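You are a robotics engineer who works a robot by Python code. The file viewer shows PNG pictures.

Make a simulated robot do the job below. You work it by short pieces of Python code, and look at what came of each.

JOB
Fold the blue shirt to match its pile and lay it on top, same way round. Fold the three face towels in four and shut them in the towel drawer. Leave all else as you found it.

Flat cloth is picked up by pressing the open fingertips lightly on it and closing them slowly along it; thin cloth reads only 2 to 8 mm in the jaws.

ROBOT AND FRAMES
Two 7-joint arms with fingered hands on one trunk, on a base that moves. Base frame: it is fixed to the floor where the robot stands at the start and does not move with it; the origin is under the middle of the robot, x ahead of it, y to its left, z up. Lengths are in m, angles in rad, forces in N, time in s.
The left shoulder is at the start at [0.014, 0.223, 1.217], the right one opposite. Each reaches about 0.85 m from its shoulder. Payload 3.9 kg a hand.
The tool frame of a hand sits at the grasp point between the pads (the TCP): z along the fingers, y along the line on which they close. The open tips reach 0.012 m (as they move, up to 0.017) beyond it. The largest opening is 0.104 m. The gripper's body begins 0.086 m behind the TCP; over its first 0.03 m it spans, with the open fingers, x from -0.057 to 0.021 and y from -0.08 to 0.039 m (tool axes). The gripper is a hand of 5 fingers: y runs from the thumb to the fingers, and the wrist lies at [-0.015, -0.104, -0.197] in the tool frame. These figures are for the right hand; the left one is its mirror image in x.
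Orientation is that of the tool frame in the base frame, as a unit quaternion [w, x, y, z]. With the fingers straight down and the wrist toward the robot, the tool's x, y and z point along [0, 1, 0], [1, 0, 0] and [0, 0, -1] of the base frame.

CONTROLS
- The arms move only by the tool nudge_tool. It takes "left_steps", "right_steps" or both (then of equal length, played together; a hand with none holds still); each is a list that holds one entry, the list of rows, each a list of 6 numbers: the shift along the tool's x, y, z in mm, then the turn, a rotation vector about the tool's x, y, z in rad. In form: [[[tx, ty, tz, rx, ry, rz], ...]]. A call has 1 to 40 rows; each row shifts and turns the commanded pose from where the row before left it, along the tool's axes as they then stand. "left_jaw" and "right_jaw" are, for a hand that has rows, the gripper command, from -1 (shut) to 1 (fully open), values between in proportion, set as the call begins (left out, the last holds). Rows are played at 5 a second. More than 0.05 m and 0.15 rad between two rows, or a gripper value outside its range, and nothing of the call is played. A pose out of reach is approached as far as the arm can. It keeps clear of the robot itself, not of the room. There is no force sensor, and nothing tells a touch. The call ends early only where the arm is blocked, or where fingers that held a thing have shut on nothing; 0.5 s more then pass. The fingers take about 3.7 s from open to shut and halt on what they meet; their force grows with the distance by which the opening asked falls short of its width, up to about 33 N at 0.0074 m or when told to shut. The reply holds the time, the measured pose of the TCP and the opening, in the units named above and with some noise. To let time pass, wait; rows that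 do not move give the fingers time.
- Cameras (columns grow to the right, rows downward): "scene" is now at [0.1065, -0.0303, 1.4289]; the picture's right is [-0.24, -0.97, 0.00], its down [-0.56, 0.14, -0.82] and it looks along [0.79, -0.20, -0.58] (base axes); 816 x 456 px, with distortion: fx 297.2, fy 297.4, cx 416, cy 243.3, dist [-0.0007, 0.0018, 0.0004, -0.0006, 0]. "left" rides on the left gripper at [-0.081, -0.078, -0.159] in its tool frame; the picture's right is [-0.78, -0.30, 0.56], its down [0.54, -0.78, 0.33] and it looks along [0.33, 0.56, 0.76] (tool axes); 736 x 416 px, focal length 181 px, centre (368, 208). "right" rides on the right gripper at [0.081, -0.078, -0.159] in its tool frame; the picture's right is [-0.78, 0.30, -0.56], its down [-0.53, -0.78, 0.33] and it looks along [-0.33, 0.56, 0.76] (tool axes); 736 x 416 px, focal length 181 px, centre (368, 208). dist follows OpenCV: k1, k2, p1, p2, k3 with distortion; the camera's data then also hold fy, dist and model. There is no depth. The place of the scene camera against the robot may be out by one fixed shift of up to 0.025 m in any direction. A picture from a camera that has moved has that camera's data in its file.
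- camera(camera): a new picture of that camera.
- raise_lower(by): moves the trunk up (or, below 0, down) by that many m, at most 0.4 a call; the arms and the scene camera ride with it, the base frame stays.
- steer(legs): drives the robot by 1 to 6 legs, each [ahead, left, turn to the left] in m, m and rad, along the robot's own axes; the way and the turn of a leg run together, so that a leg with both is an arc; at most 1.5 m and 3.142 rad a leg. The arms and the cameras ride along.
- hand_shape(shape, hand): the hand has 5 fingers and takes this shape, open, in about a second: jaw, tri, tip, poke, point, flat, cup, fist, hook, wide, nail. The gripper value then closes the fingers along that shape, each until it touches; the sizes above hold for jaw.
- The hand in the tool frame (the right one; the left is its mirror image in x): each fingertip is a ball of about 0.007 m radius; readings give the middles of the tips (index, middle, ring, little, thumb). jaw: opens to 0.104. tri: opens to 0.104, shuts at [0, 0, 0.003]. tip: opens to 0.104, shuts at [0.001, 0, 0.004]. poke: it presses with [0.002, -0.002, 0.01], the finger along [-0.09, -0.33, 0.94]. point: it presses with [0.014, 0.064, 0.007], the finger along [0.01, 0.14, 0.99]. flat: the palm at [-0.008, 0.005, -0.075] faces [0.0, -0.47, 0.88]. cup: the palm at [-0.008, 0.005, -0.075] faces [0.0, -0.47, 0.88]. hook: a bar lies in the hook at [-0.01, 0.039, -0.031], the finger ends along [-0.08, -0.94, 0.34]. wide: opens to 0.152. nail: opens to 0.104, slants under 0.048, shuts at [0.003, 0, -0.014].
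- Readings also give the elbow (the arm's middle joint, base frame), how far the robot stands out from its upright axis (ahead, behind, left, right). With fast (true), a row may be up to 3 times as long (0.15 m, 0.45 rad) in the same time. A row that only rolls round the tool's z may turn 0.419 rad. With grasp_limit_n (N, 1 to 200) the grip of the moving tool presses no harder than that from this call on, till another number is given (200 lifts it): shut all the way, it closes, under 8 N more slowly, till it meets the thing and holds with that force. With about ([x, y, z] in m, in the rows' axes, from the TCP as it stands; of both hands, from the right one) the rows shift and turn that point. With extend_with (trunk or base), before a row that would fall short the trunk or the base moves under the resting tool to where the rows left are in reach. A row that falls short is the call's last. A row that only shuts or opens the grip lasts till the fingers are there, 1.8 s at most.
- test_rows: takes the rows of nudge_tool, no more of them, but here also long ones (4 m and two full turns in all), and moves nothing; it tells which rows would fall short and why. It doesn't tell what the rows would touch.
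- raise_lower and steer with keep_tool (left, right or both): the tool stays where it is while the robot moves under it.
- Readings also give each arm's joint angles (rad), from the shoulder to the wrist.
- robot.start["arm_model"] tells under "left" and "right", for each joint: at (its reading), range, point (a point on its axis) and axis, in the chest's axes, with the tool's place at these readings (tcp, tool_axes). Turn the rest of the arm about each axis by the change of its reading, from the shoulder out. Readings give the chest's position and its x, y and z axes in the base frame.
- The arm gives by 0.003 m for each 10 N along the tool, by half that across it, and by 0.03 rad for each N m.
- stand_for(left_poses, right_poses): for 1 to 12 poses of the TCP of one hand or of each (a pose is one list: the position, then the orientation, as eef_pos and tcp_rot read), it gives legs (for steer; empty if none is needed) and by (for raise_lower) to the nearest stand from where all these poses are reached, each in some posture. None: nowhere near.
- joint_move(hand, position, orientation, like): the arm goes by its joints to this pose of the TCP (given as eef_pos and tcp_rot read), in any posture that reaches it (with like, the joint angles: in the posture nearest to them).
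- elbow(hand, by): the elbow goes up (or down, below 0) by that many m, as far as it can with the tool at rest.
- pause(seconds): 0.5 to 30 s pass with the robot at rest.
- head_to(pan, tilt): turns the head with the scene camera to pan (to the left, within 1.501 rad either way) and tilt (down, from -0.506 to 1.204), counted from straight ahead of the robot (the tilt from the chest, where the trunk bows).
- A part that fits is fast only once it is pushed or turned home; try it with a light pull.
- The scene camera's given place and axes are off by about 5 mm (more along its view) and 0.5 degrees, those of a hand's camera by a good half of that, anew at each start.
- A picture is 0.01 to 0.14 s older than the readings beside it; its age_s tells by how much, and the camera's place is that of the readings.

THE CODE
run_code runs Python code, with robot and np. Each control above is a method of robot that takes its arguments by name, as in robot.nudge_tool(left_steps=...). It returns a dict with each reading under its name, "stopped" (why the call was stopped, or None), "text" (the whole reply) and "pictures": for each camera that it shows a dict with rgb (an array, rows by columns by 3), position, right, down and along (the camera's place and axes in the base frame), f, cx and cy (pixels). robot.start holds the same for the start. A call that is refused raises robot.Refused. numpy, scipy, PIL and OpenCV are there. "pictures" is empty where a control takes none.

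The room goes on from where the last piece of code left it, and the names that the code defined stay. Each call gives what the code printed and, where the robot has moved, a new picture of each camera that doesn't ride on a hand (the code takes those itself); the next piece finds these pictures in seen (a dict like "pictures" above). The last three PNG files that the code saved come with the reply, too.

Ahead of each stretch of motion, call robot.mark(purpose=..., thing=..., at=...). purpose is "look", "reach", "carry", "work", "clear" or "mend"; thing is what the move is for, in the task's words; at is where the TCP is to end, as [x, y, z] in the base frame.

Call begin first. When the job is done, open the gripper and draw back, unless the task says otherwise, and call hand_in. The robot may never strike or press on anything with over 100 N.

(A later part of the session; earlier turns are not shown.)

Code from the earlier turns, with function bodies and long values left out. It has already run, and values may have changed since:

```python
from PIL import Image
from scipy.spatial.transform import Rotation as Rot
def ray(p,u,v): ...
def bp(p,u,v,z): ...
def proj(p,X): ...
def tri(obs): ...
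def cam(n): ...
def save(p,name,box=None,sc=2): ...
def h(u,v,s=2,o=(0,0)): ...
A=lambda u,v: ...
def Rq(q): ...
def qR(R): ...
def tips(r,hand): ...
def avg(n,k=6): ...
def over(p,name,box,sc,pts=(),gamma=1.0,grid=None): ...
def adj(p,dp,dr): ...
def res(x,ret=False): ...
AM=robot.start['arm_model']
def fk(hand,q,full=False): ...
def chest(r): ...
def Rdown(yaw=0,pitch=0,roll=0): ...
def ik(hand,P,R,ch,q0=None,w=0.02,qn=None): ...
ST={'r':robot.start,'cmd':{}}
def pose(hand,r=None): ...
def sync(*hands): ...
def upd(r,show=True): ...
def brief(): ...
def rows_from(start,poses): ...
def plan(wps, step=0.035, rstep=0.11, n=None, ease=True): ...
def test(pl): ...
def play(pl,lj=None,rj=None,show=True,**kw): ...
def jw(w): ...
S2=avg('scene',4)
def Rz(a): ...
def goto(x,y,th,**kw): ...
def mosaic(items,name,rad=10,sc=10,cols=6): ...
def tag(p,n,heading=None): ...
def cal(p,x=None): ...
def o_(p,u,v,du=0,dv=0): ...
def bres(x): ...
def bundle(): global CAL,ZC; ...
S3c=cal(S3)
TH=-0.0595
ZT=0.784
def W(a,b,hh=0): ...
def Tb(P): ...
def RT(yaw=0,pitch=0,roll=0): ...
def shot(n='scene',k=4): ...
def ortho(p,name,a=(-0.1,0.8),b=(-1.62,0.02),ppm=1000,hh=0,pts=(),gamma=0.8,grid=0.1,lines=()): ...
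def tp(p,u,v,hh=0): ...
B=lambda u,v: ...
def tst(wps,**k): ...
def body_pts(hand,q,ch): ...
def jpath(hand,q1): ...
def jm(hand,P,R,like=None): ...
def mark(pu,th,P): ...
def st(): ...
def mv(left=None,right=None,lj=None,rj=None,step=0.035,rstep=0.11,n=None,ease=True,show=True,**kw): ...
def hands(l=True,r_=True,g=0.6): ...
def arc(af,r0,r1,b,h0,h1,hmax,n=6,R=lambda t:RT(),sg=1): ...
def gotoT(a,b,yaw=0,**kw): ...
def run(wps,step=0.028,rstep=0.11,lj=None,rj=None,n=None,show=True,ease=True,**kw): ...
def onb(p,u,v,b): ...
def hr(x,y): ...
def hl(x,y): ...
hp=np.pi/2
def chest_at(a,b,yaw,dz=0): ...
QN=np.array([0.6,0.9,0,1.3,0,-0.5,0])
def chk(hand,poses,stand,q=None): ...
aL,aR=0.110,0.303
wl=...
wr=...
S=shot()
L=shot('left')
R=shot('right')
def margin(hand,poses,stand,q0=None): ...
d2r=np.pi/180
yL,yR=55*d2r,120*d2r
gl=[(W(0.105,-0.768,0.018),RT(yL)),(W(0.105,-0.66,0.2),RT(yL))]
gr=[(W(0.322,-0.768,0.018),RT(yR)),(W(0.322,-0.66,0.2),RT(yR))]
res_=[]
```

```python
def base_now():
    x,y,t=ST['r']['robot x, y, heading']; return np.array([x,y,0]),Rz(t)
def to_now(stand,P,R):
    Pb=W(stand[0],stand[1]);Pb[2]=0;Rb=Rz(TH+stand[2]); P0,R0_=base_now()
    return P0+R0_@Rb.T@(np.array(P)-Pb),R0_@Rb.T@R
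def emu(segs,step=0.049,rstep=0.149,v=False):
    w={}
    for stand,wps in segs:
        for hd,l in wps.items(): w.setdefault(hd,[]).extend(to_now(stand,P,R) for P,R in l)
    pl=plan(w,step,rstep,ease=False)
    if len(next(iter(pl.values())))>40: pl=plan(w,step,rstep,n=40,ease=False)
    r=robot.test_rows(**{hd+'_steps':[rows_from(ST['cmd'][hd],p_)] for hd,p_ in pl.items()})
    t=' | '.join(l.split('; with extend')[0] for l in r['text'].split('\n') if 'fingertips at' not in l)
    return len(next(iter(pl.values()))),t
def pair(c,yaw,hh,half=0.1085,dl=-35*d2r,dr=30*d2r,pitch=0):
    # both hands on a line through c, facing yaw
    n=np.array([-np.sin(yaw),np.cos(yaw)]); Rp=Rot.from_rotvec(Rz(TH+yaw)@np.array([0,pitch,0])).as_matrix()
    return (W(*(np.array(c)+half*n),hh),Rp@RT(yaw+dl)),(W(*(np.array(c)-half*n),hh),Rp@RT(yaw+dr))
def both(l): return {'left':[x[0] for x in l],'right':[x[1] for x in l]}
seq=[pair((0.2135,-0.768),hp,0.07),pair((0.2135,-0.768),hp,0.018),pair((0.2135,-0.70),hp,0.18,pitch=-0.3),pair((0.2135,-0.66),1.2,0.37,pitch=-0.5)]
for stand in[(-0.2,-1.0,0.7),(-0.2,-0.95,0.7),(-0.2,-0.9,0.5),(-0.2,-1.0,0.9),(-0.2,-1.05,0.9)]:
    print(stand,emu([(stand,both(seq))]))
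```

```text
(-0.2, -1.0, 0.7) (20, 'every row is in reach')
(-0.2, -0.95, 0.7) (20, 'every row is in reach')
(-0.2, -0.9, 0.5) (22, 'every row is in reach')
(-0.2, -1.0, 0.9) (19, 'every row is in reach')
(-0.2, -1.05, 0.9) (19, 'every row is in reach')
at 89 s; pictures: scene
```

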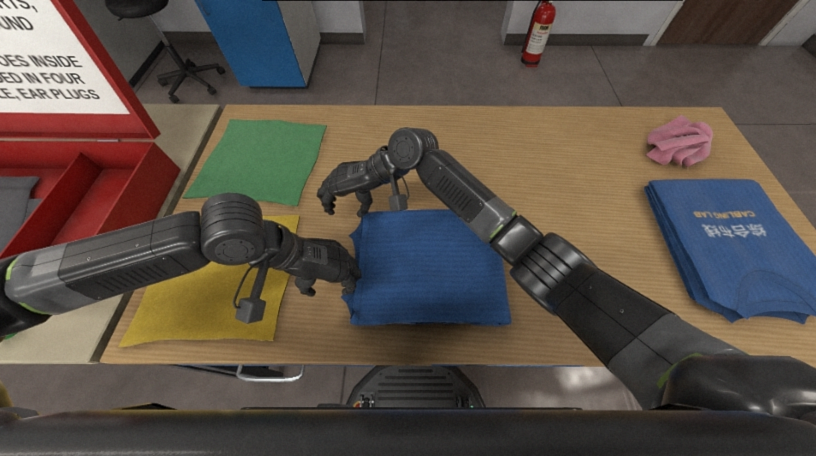

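```python
stA=(-0.2,-0.95,0.6); stB=(-0.23,-1.27,0)
seq=[pair((0.2135,-0.768),hp,0.07),pair((0.2135,-0.768),hp,0.018),pair((0.2135,-0.70),hp,0.18,pitch=-0.25),pair((0.2,-0.66),1.3,0.35,pitch=-0.4),pair((0.17,-0.77),0.6,0.385,pitch=-0.45)]
seqB=[pair((0.10,-1.343),0,0.37,pitch=-0.45),pair((0.25,-1.343),0,0.21,pitch=-0.1),pair((0.41,-1.343),0,0.055,pitch=0.2)]
print(emu([(stA,both(seq)),(stB,both(seqB))]))
for sb in[(-0.26,-1.3,0),(-0.23,-1.32,0)]: print(emu([(stA,both(seq)),(sb,both(seqB))]))
print([Tb(x[0]) for x in seq[-1]])
```

```text
(36, 'left hand would fall short: row 27 (row 27: joint 4 at its end (1 is at the shoulder); short by 0.021 m and 0.0 rad; another posture of the arm reaches the last pose | right hand would fall short: row 26, 27, 28, 29 (row 26: joint 4 at its end (1 is at the shoulder); short by 0.025 m and 0.017 rad; another posture of the arm reaches the last pose')
(35, 'left hand would fall short: row 26, 35 (row 26: joint 4 at its end (1 is at the shoulder); short by 0.007 m and 0.0 rad; the last pose is in reach with the trunk moved by -0.05 m | right hand would fall short: row 26, 27, 35 (row 26: joint 4 at its end (1 is at the shoulder); short by 0.032 m and 0.0 rad; the last pose is in reach with the trunk moved by -0.15 m')
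(36, 'left hand would fall short: row 27, 28 (row 27: joint 4 at its end (1 is at the shoulder); short by 0.041 m and 0.0 rad; another posture of the arm reaches the last pose | right hand would fall short: row 26, 27, 28 (row 26: joint 4 at its end (1 is at the shoulder); short by 0.029 m and 0.017 rad; another posture of the arm reaches the last pose')
[array([ 0.1087, -0.6805,  0.385 ]), array([ 0.2313, -0.8595,  0.385 ])]
at 89 s; pictures: scene
```

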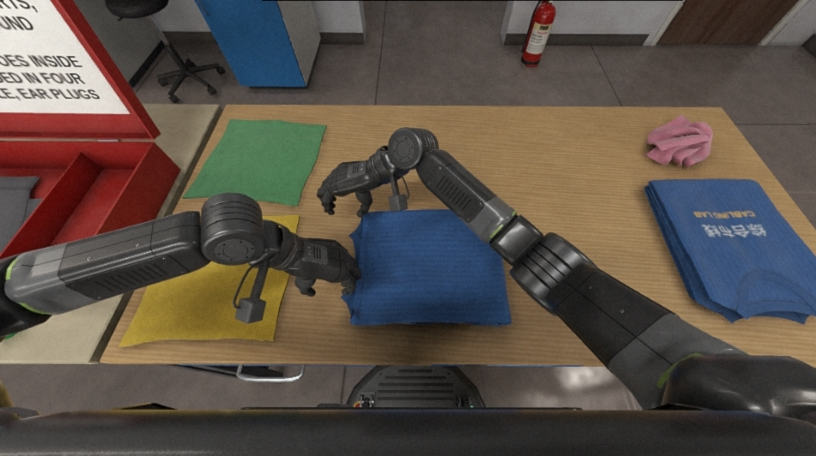

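```python
for p0 in(-0.2,0.0):
  for sb in[(-0.25,-1.3,0),(-0.23,-1.3,0)]:
    seq=[pair((0.2135,-0.768),hp,0.07),pair((0.2135,-0.768),hp,0.018),pair((0.2135,-0.70),hp,0.18,pitch=p0/2),pair((0.2,-0.66),1.3,0.35,pitch=p0),pair((0.17,-0.77),0.6,0.385,pitch=p0)]
    seqB=[pair((0.085,-1.343),0,0.37,pitch=p0),pair((0.25,-1.343),0,0.21,pitch=p0/2),pair((0.41,-1.343),0,0.055,pitch=0.0)]
    print(p0,sb,emu([(stA,both(seq)),(sb,both(seqB))]))
```

```text
-0.2 (-0.25, -1.3, 0) (36, 'every row is in reach')
-0.2 (-0.23, -1.3, 0) (36, 'right hand would fall short: row 27, 28 (row 27: joint 4 at its end (1 is at the shoulder); short by 0.019 m and 0.0 rad; another posture of the arm reaches the last pose')
0.0 (-0.25, -1.3, 0) (36, 'every row is in reach')
0.0 (-0.23, -1.3, 0) (36, 'every row is in reach')
at 89 s; pictures: scene
```

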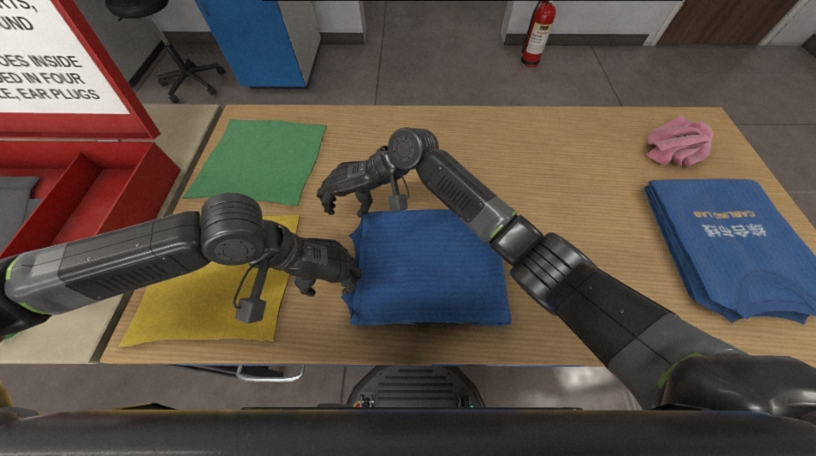

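```python
mark('reach','blue shirt',W(0.105,-0.768,0.07))
gotoT(*stA); st()
S=shot(); ortho(S,'a.png',a=(-0.05,0.5),b=(-0.95,-0.3),ppm=1400,hh=0.01,grid=0.05)
```

```text
t 91.7 stopped None base [0.4275, -1.1217, 0.544] chest [0.409, -1.135, 1.2174] out [0.52, 0.35, 0.57, 0.29]
  left [0.5788, -0.8415, 0.8648] w 0.0465 err [0. 0. 0.] q [0.805, 1.068, -1.236, 2.304, 1.155, -1.1, -0.218] el [0.293, -0.621, 1.099]
  right [0.7407, -0.7556, 0.8648] w 0.0465 err [0. 0. 0.] q [0.782, -0.007, -0.845, 1.215, 1.201, -1.117, -0.864] el [0.753, -1.168, 0.991]
robot T [-0.2062 -0.9469] 0.6035
left T [-0.0718 -0.6582  0.0808] err [0. 0. 0.] rot [0. 0. 0.] w 0.0465 tips h [71.4, 70.3, 74.6, 86.8, 83.9]
right T [ 0.0847 -0.5629  0.0808] err [0. 0. 0.] rot [0. 0. 0.] w 0.0465 tips h [83.2, 85.6, 88.4, 100.6, 70.5]
at 92 s; pictures: scene, a.png
```

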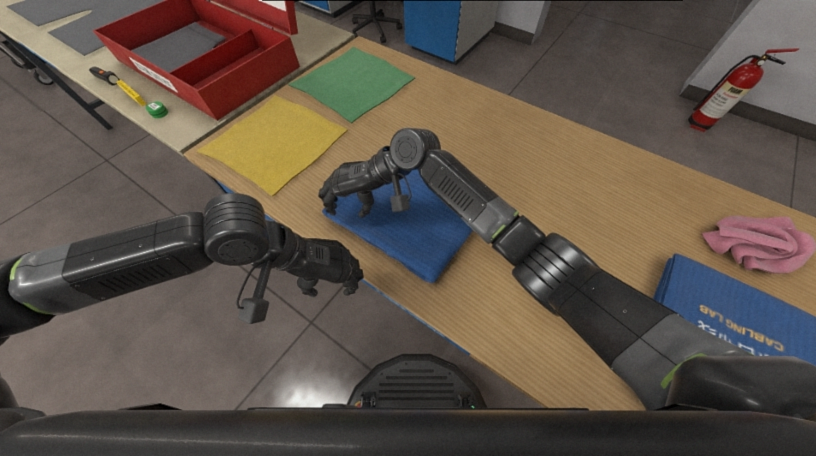

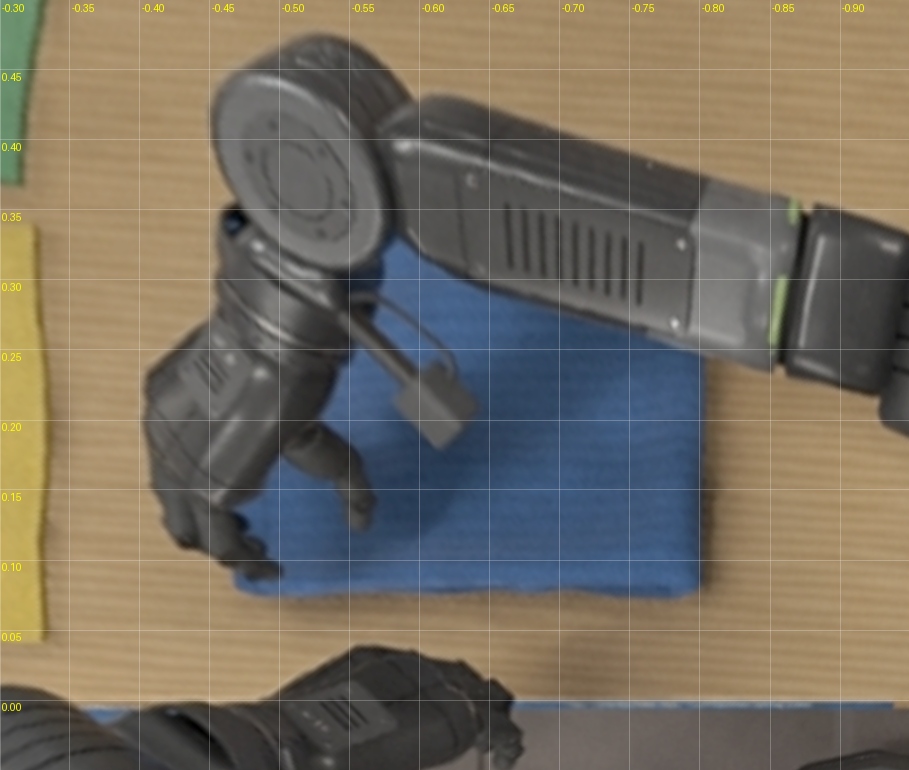

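```python
g=both([pair((0.2135,-0.768),hp,0.065)])
run(g,step=0.035,rstep=0.14,lj=0.05,rj=0.05)
S=shot();L=shot('left');R=shot('right')
ims=[]
for p_ in(S,L,R):
    ortho(p_,'t.png',a=(0.0,0.42),b=(-0.9,-0.65),ppm=2000,hh=0.01,grid=0.05); ims.append(Image.open('t.png').copy())
def hcat(ims,name):
    M=Image.new('RGB',(sum(i.width+4 for i in ims),max(i.height for i in ims)));x=0
    for i in ims: M.paste(i,(x,0));x+=i.width+4
    M.save(name)
def views(ps,name='a.png',**k):
    ims=[]
    for p_ in ps: ortho(p_,'/tmp/t.png',**k); ims.append(Image.open('/tmp/t.png').copy())
    hcat(ims,name)
hcat(ims,'a.png'); save(L,'l.png');save(R,'r.png')
```

```text
t 95.7
left T [ 0.105  -0.7667  0.0649] err [-0.   1.3 -0.1] rot [ 0.003  0.001 -0.004] w 0.0497 tips h [61.1, 60.7, 65.6, 76.2, 61.7]
right T [ 0.3215 -0.7677  0.0647] err [-0.5  0.3 -0.3] rot [ 0.004  0.001 -0.004] w 0.0494 tips h [61.7, 60.5, 65.4, 76.5, 61.7]
at 96 s; pictures: scene, a.png, l.png, r.png
```

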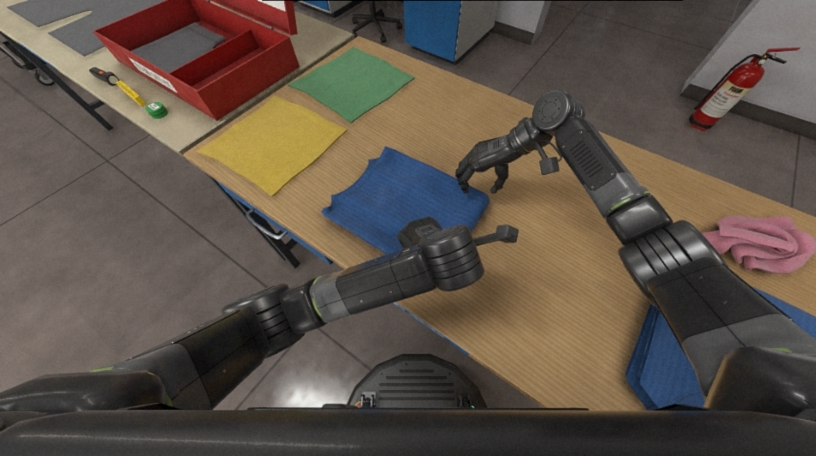

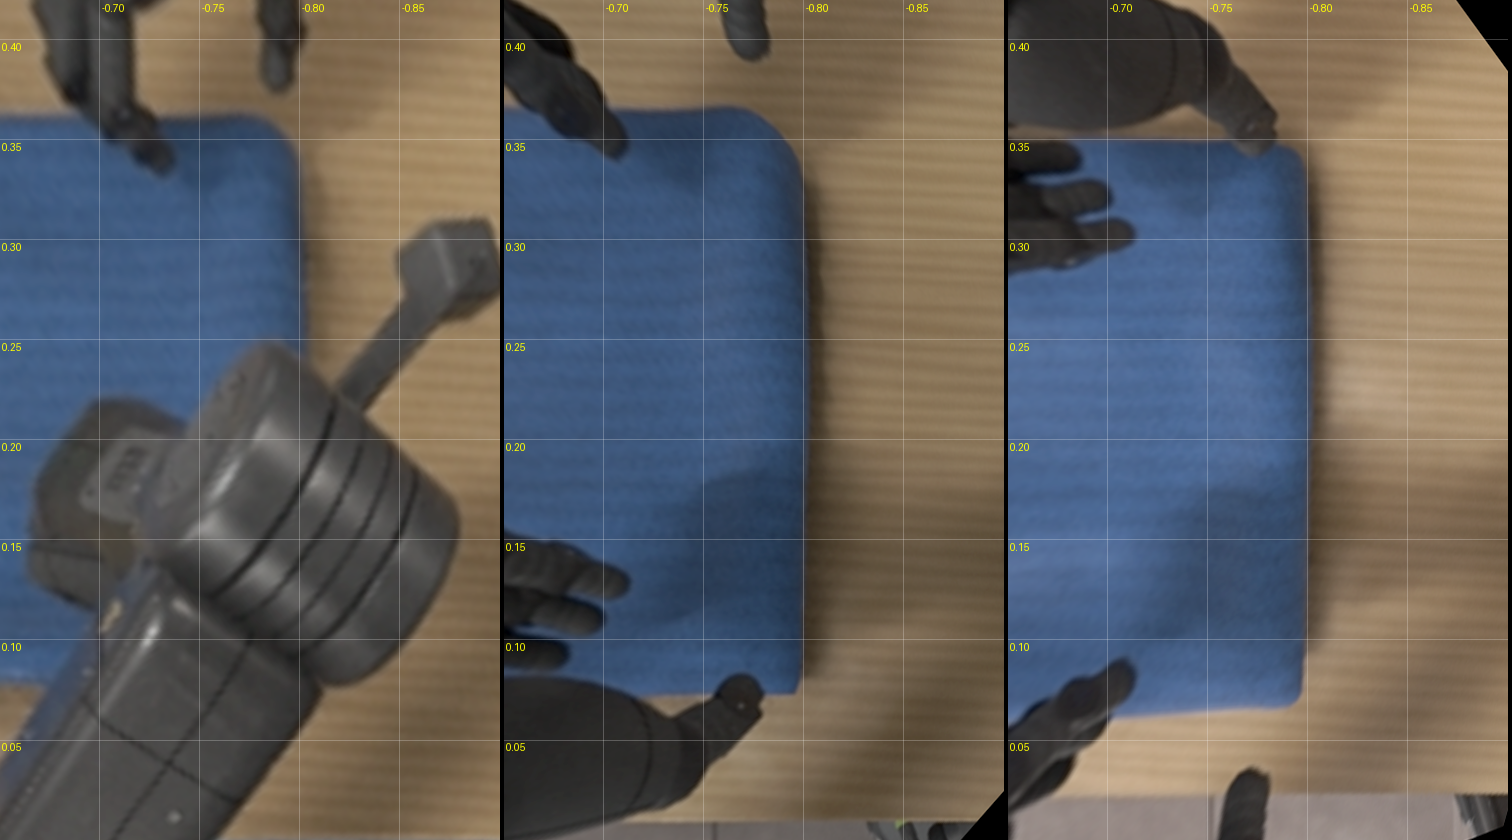

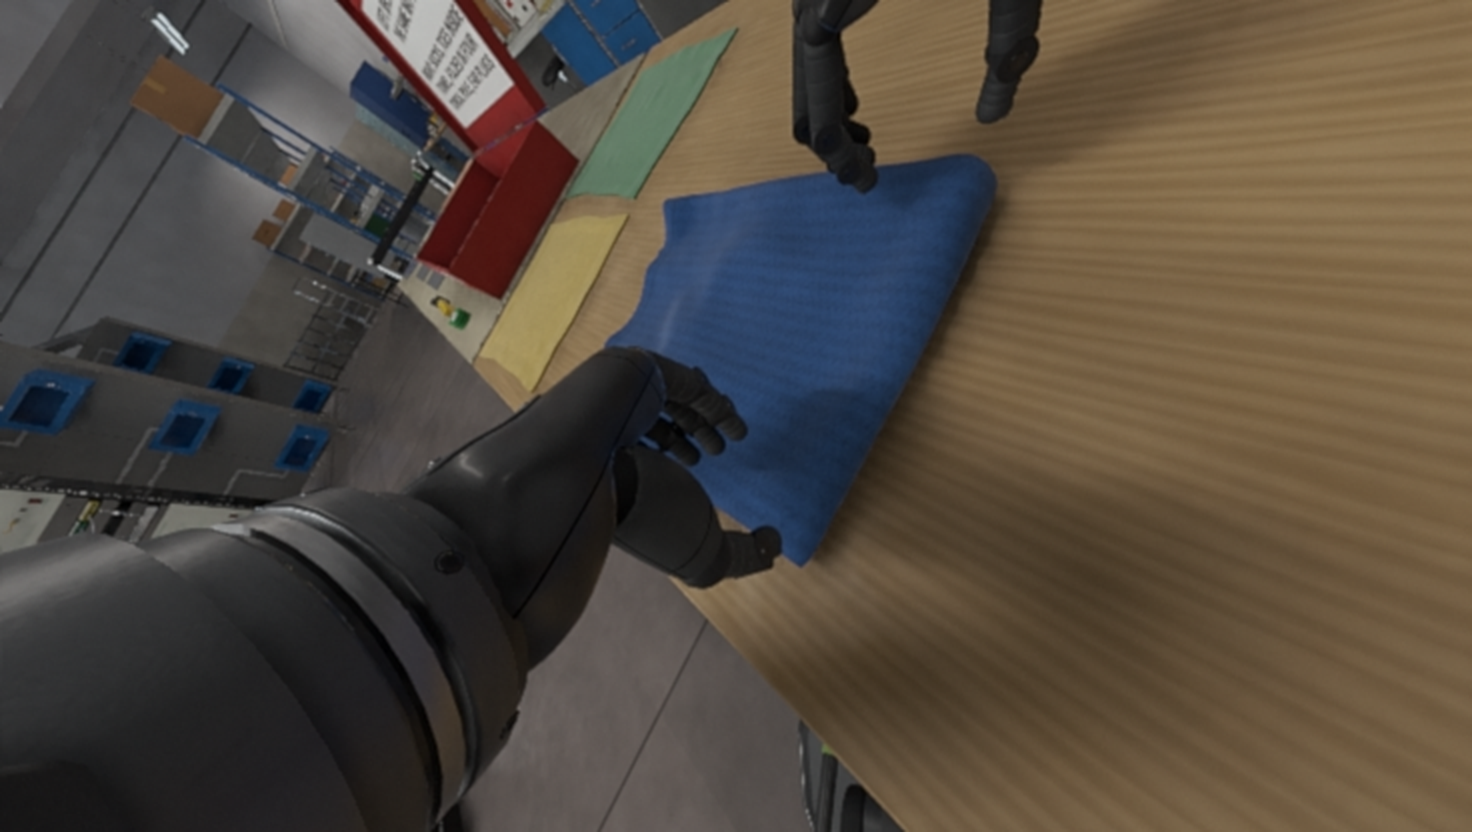

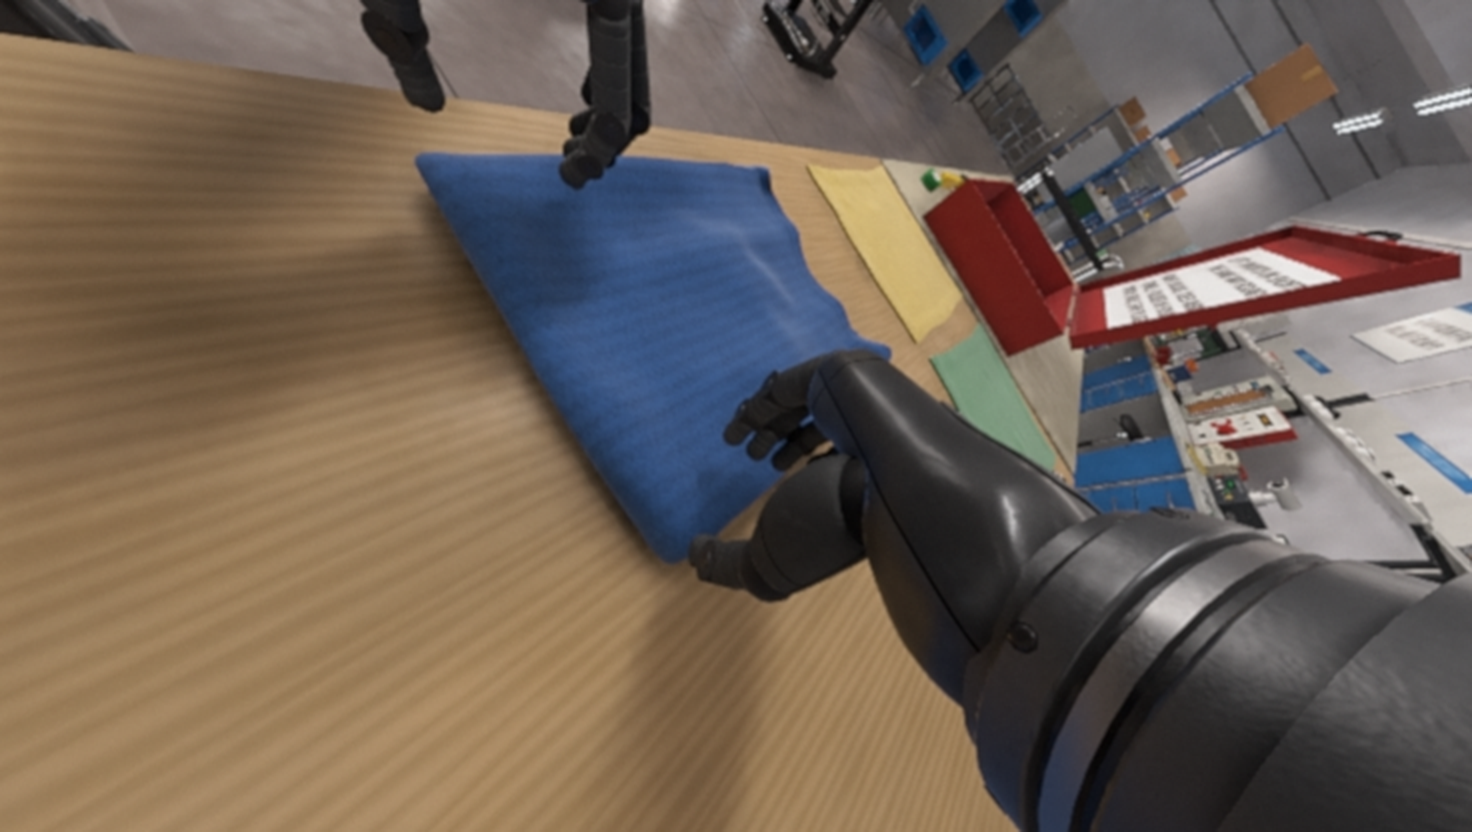

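```python
mark('reach','blue shirt',W(0.106,-0.762,0.0145))
run({'left':[(W(0.106,-0.762,0.0143),RT(yL))],'right':[(W(0.319,-0.762,0.0143),RT(yR))]},step=0.014)
cl=np.array([0.106,-0.762])+0.023*np.array([np.cos(yL),np.sin(yL)]);cr=np.array([0.319,-0.762])+0.023*np.array([np.cos(yR),np.sin(yR)])
mark('work','blue shirt',W(*cl,0.0143))
mv([(W(*cl,0.0143),RT(yL))],[(W(*cr,0.0143),RT(yR))],n=9,ease=False,lj=0,rj=0)
mark('carry','blue shirt',W(cl[0],cl[1]+0.02,0.07))
run({'left':[(W(cl[0]-0.003,cl[1]+0.02,0.07),RT(yL))],'right':[(W(cr[0]+0.003,cr[1]+0.02,0.07),RT(yR))]},step=0.02)
L=shot('left');R=shot('right'); over(L,'l.png',(250,0,600,330),3,[],0.6); over(R,'r.png',(136,0,486,330),3,[],0.6)
```

```text
t 97.5
left T [ 0.106  -0.7614  0.016 ] err [-0.   0.6  1.7] rot [ 0.003 -0.003 -0.002] w 0.0497 tips h [12.8, 11.8, 16.7, 27.3, 12.7]
right T [ 0.3183 -0.7618  0.0166] err [-0.7  0.2  2.3] rot [ 0.007 -0.003 -0.006] w 0.0491 tips h [13.6, 14.1, 17.4, 28.6, 13.8]
t 100.3
left T [ 0.1196 -0.7422  0.0163] err [0.5 1.  2. ] rot [ 0.001 -0.003 -0.005] w 0.0008 tips h [12.2, 12.2, 15.8, 28.2, 11.8]
right T [ 0.3065 -0.7406  0.0169] err [-1.   1.5  2.6] rot [ 0.007 -0.003 -0.004] w 0.0034 tips h [12.0, 12.8, 17.6, 29.7, 13.0]
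t 103.6
left T [ 0.1162 -0.722   0.0699] err [ 0.   1.2 -0.1] rot [ 0.003  0.001 -0.004] w 0.0 tips h [66.1, 64.4, 69.5, 81.9, 66.8]
right T [ 0.3106 -0.7214  0.0696] err [ 0.1  0.7 -0.4] rot [ 0.004  0.001 -0.004] w 0.0 tips h [66.2, 64.3, 68.3, 82.2, 66.5]
at 104 s; pictures: scene, l.png, r.png
```

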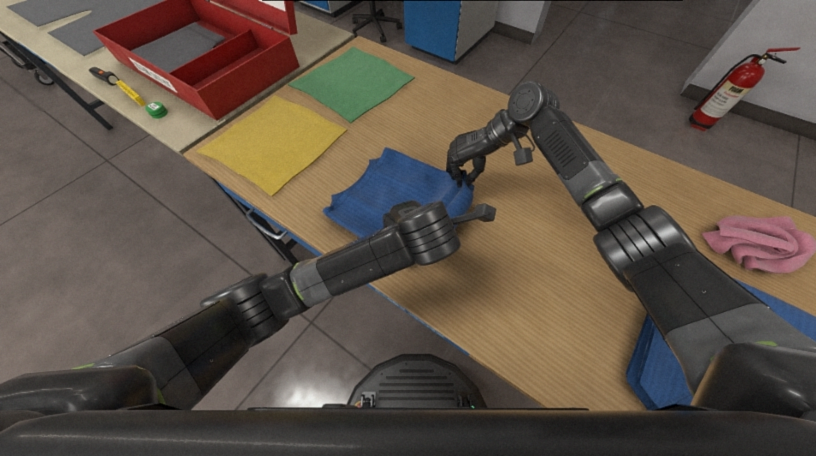

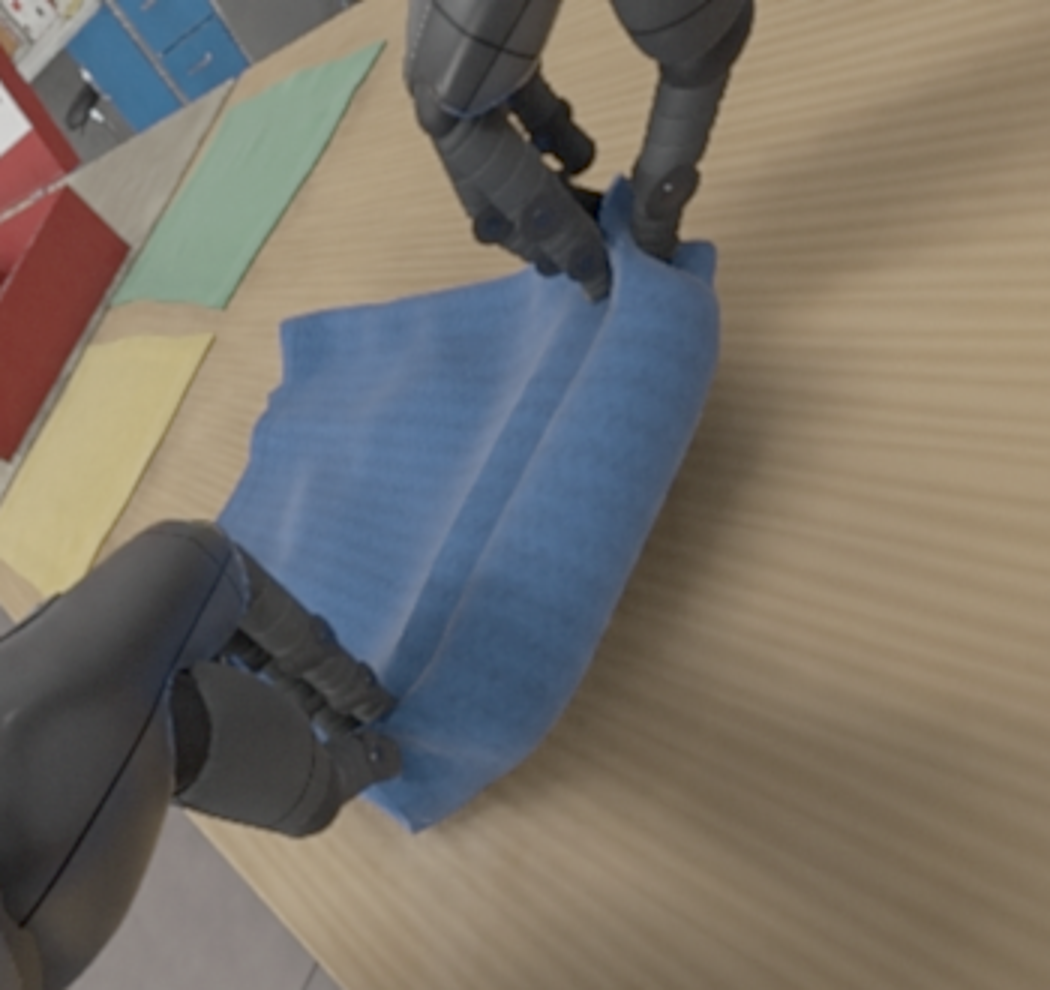

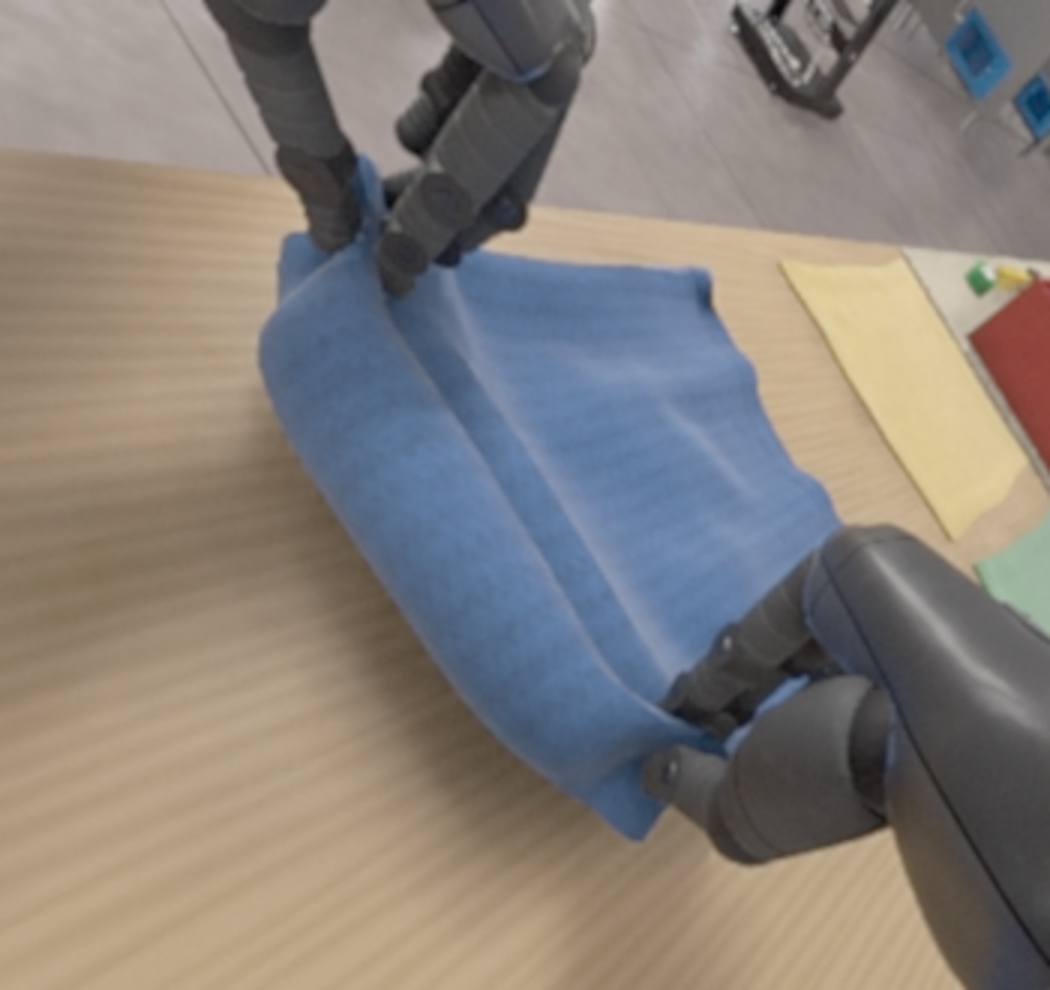

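```python
HF=0.096
seq=[pair((0.2135,-0.655),hp,0.19,half=HF),pair((0.205,-0.64),1.45,0.34,half=HF,pitch=-0.1),pair((0.19,-0.68),1.05,0.385,half=HF,pitch=-0.1),pair((0.16,-0.72),0.6,0.39,half=HF,pitch=-0.1)]
mark('carry','blue shirt',seq[-1][0][0]); run(both(seq),step=0.025,rstep=0.08)
S=shot();L=shot('left');R=shot('right'); over(S,'a.png',(200,0,640,400),2.5,[],0.7); save(L,'l.png');save(R,'r.png')
```

```text
t 109.7
left T [ 0.1056 -0.6387  0.3897] err [-0.2  2.1 -0.3] rot [-0.002  0.     0.002] w 0.0 tips h [385.7, 385.0, 390.8, 404.1, 385.8]
right T [ 0.2144 -0.7984  0.3894] err [ 0.1  0.9 -0.6] rot [0.007 0.    0.003] w 0.0 tips h [385.1, 385.1, 389.9, 404.1, 384.7]
at 112 s; pictures: scene, a.png, l.png, r.png
```

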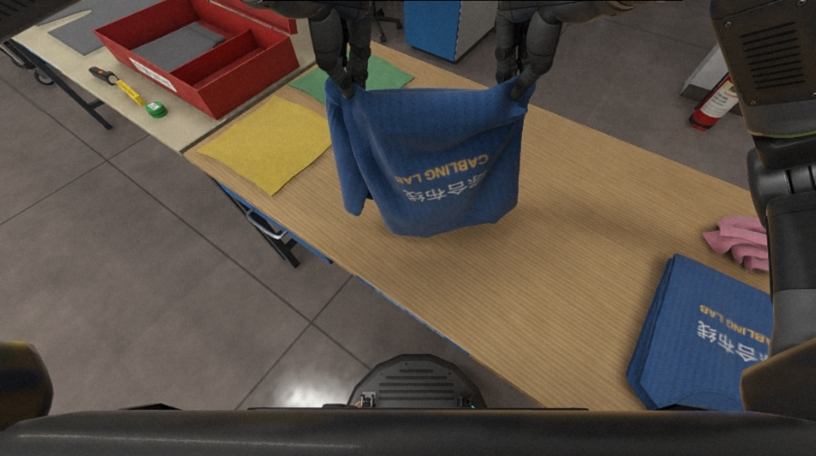

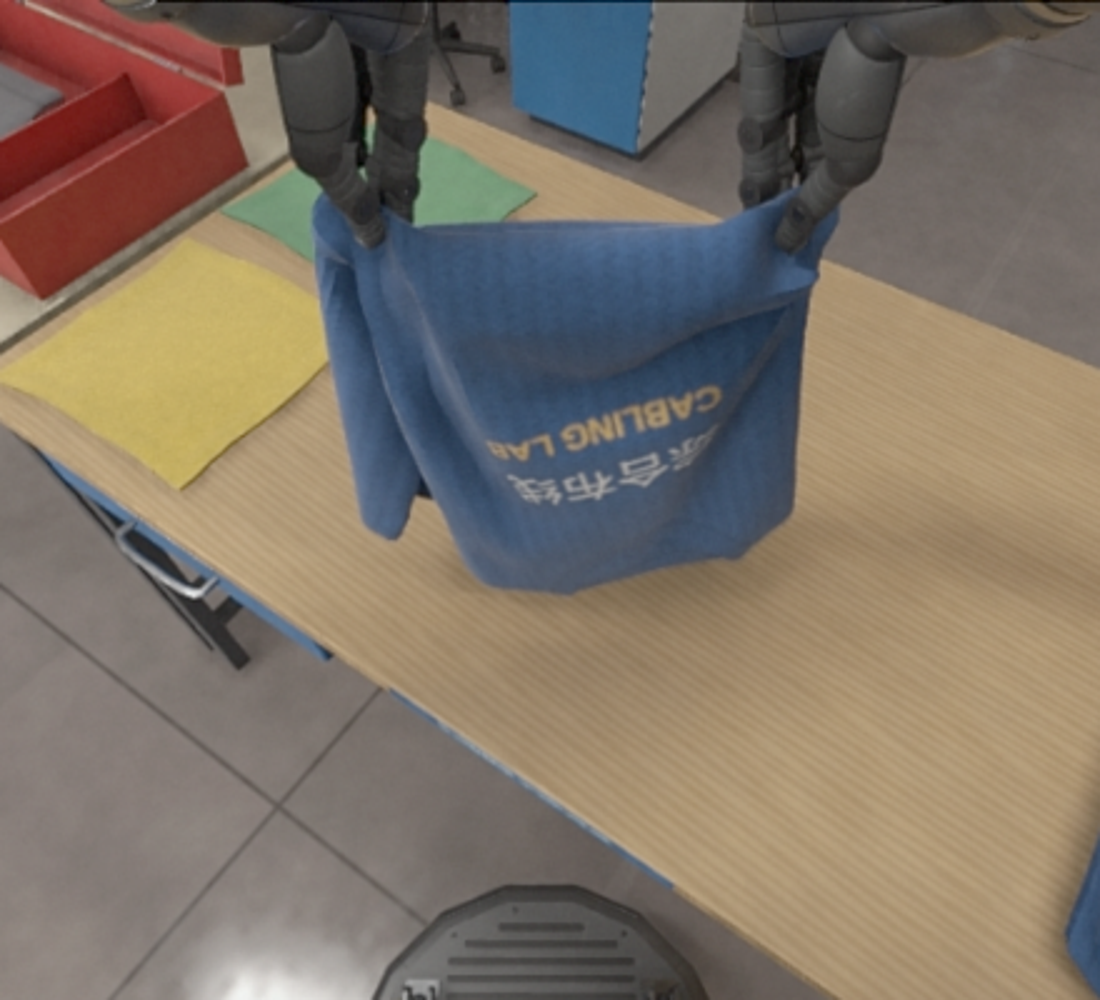

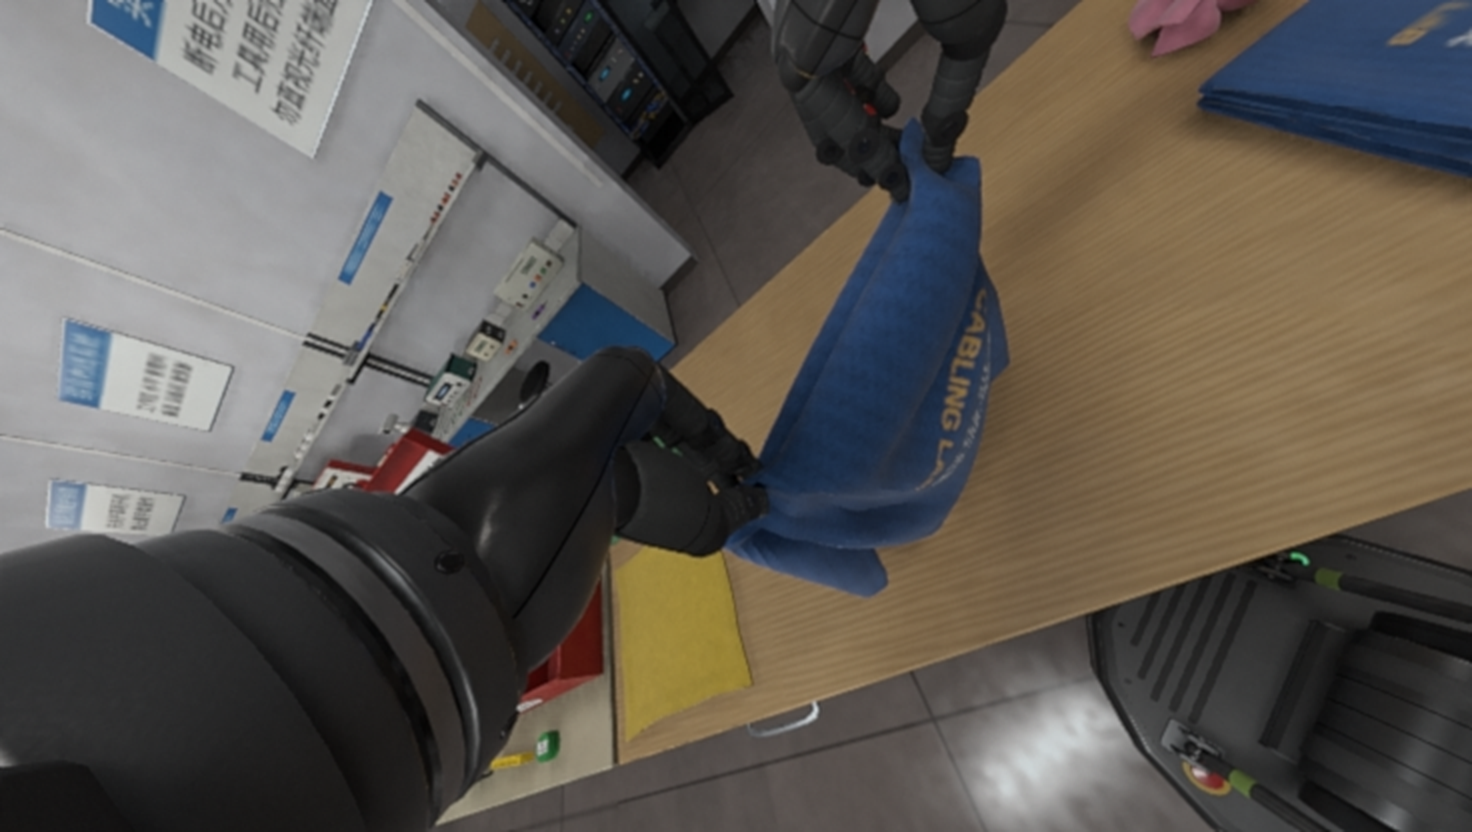

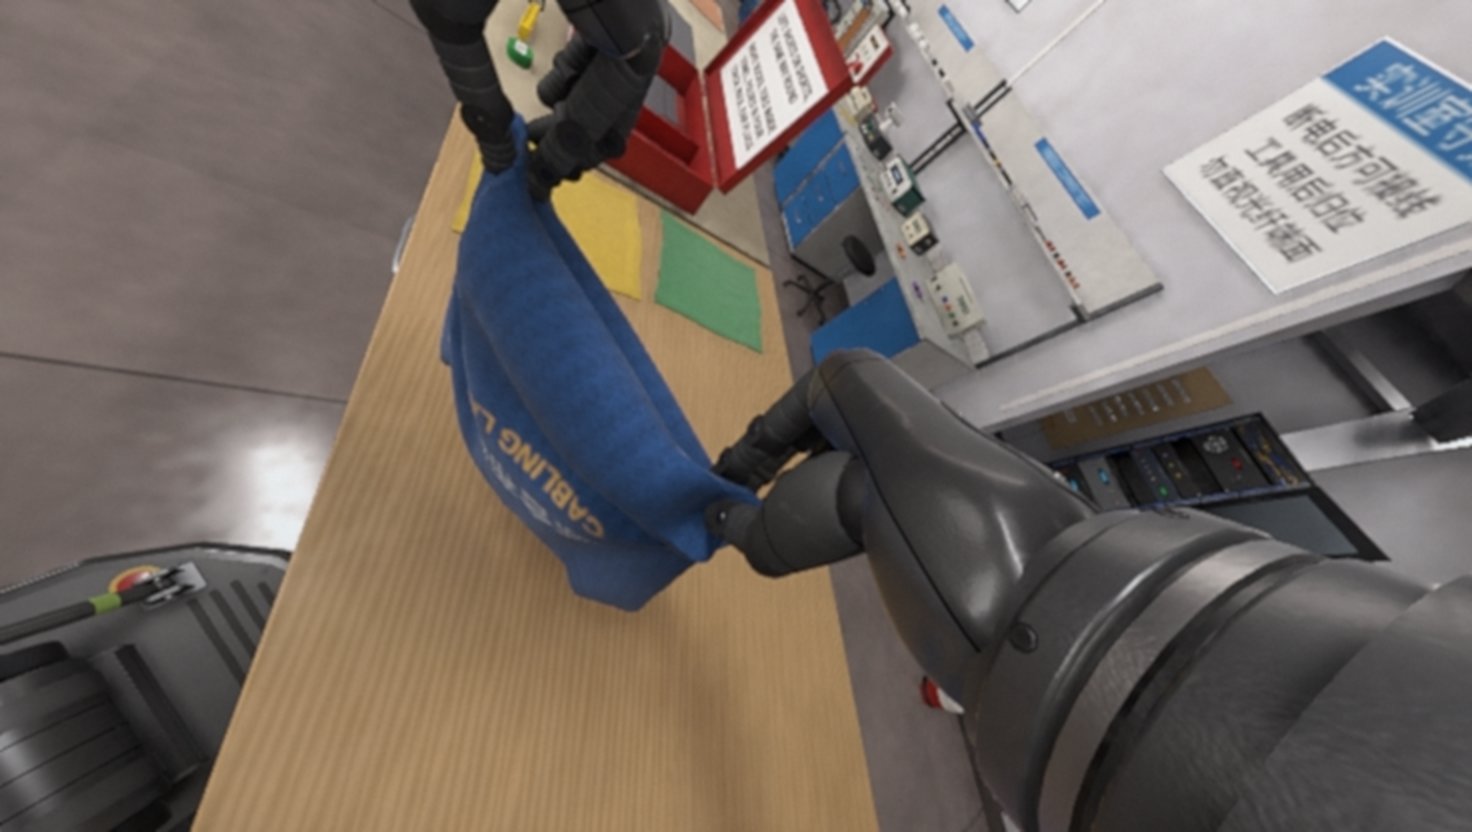

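```python
S=shot(k=8);L=shot('left',8);R=shot('right',8)
hcat([over(S,None,(310,60,540,260),4,[],0.6,10)],'a.png')
hcat([over(L,None,(340,50,530,320),4,[],0.5,10),over(R,None,(200,50,390,320),4,[],0.5,10)],'b.png')
def rob(P):
    P0,R0_=base_now(); q=R0_.T@(np.array(P)-P0); q[2]-=ZT; return q
print('hands',rob(pose('left')[0]),rob(pose('right')[0]))
for n,o in dict(neckR=[(S,496,224),(R,286,296)],shR=[(S,518,206),(R,317.5,305)],neckL=[(S,428,237.6),(R,221.5,180)],hemL=[(S,357,215),(L,437,298)]).items():
    X,e=tri(o); print(n,rob(X),e)
```

```text
hands [0.4317 0.077  0.3897] [ 0.4306 -0.1162  0.3894]
neckR [ 0.4133 -0.1605  0.1025] [array([-4. , -1.2]), array([0.7, 4.3])]
shR [ 0.4583 -0.2173  0.1005] [array([-2. , -0.3]), array([0.7, 2. ])]
neckL [0.3317 0.0025 0.2783] [array([-17.5, -34.9]), array([-36.3,  41.4])]
hemL [0.4381 0.1317 0.0922] [array([-5.1,  0.1]), array([ 1.8, -4.6])]
at 112 s; pictures: a.png, b.png
```

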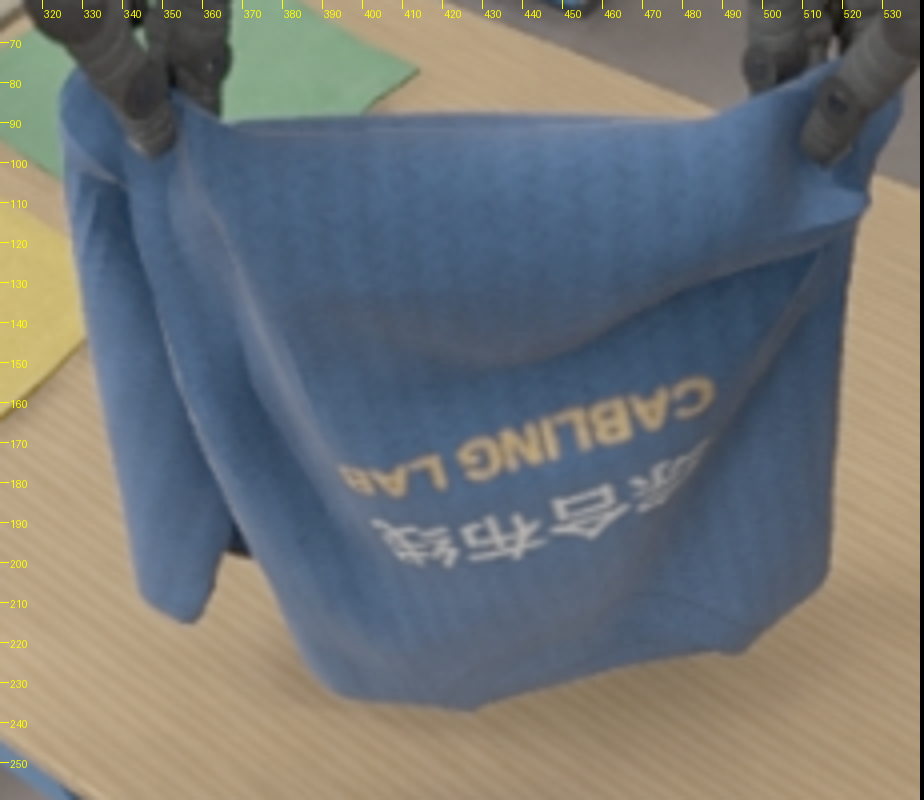

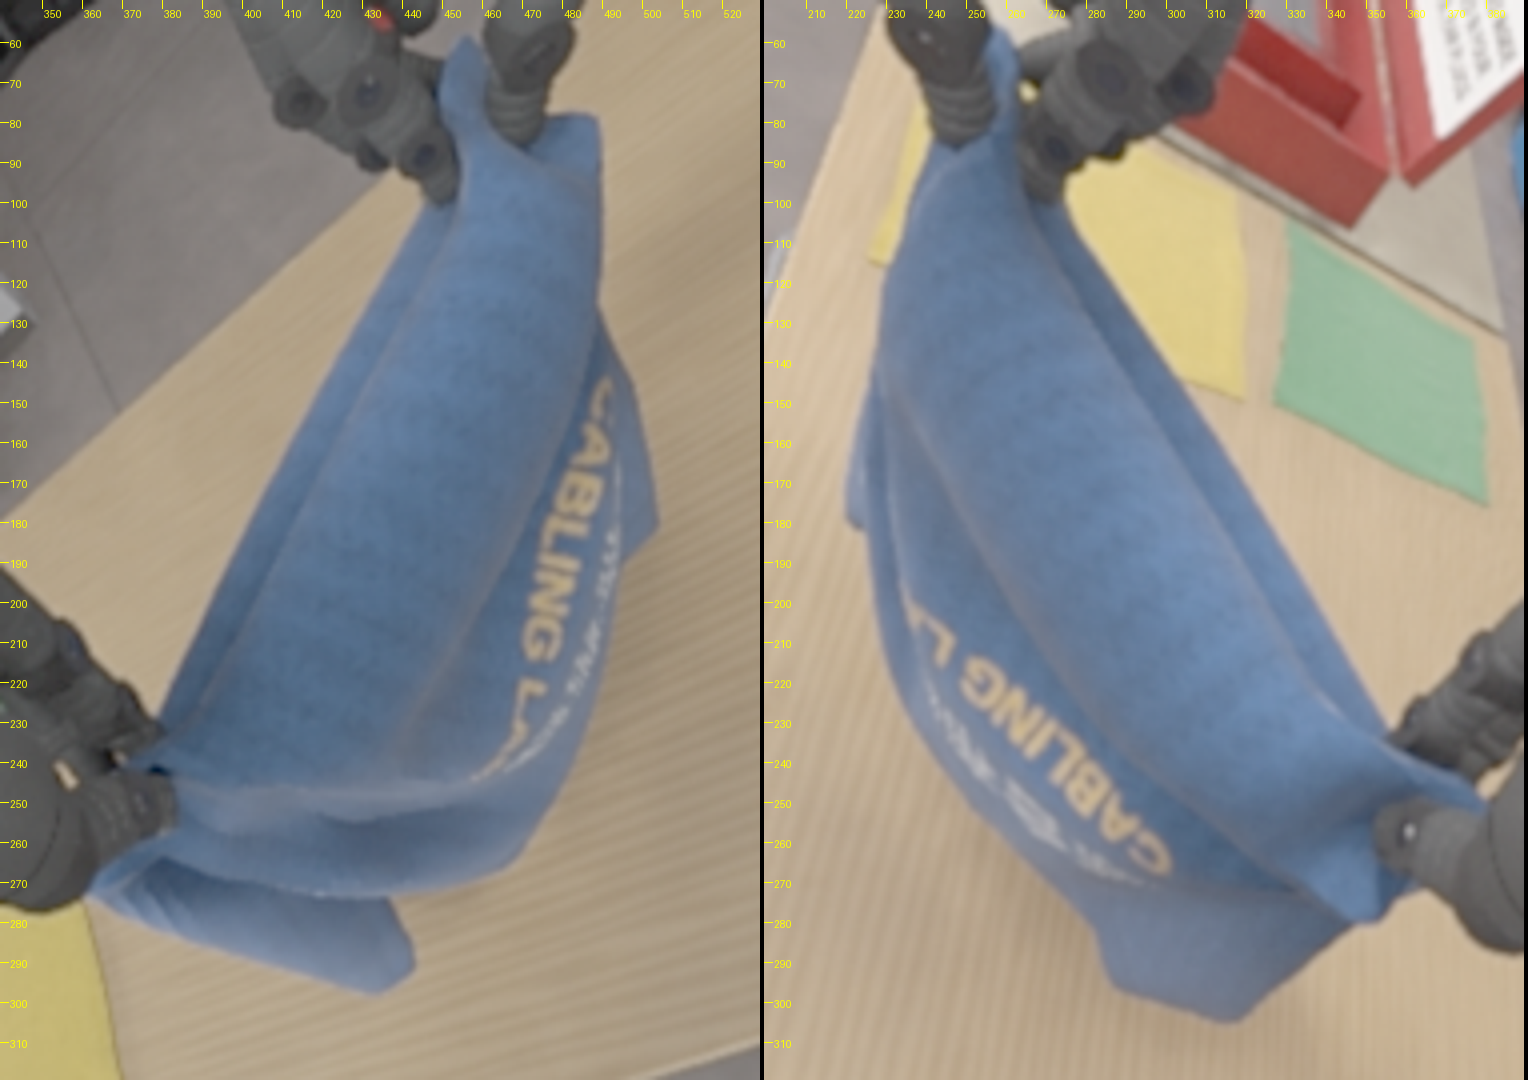

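```python
sa=lambda x,y:h(x,y,4,(310,60)); la=lambda x,y:h(x,y,4,(340,50)); ra=lambda x,y:h(x-764,y,4,(200,50))
for n,o in dict(C=[(S,*sa(692,396)),(L,*la(590,398)),(R,*ra(1148,858))],G=[(S,*sa(477,462)),(L,*la(543,640)),(R,*ra(985,680))],Lab=[(S,*sa(422,474)),(L,*la(528,692)),(R,*ra(935,635))],
   neckR=[(S,*sa(740,656)),(R,*ra(1115,988))],shR=[(S,*sa(828,578)),(R,*ra(1240,1020)),(L,*la(659,523))],hemL=[(S,*sa(190,622)),(L,*la(414,962))],hemL2=[(S,*sa(146,600)),(L,*la(375,993))],
   x1=[(S,*sa(475,710)),(R,*ra(848,520))],x2=[(S,*sa(345,697)),(R,*ra(848,520))],foldR=[(S,*sa(868,205)),(L,*la(595,117)),(R,*ra(1365,920))]).items():
    X,e=tri(o); print(n,rob(X),e)
```

```text
C [ 0.3988 -0.1002  0.2966] [array([-1.2, -0.4]), array([3.1, 0.5]), array([ 2.9, -0.4])]
G [ 0.3905 -0.0229  0.2706] [array([-1. , -0.5]), array([ 0. , -0.2]), array([-0. ,  1.2])]
Lab [ 0.3861 -0.0029  0.2698] [array([-0.4, -1. ]), array([0.8, 1. ]), array([0.7, 1. ])]
neckR [ 0.4174 -0.1621  0.0959] [array([-2.8, -0.7]), array([0.6, 2.9])]
shR [ 0.442  -0.1937  0.1083] [array([-9.7,  5.6]), array([-10.6,  -1.2]), array([ -4.7, -18.9])]
hemL [0.43   0.1183 0.1039] [array([-0.2,  0. ]), array([ 0. , -0.2])]
hemL2 [0.4381 0.1415 0.1118] [array([-0.7,  0.1]), array([ 0.2, -0.7])]
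x1 [0.3308 0.0021 0.2806] [array([-17.6, -34.9]), array([-36.4,  41.8])]
x2 [0.3718 0.0519 0.1901] [array([-12.7, -19.1]), array([-13.9,  22.4])]
foldR [ 0.406  -0.1406  0.3694] [array([-2.5,  0.5]), array([ 0.6, -0.6]), array([1.8, 1.8])]
at 112 s; pictures: none, as the robot has not moved
```

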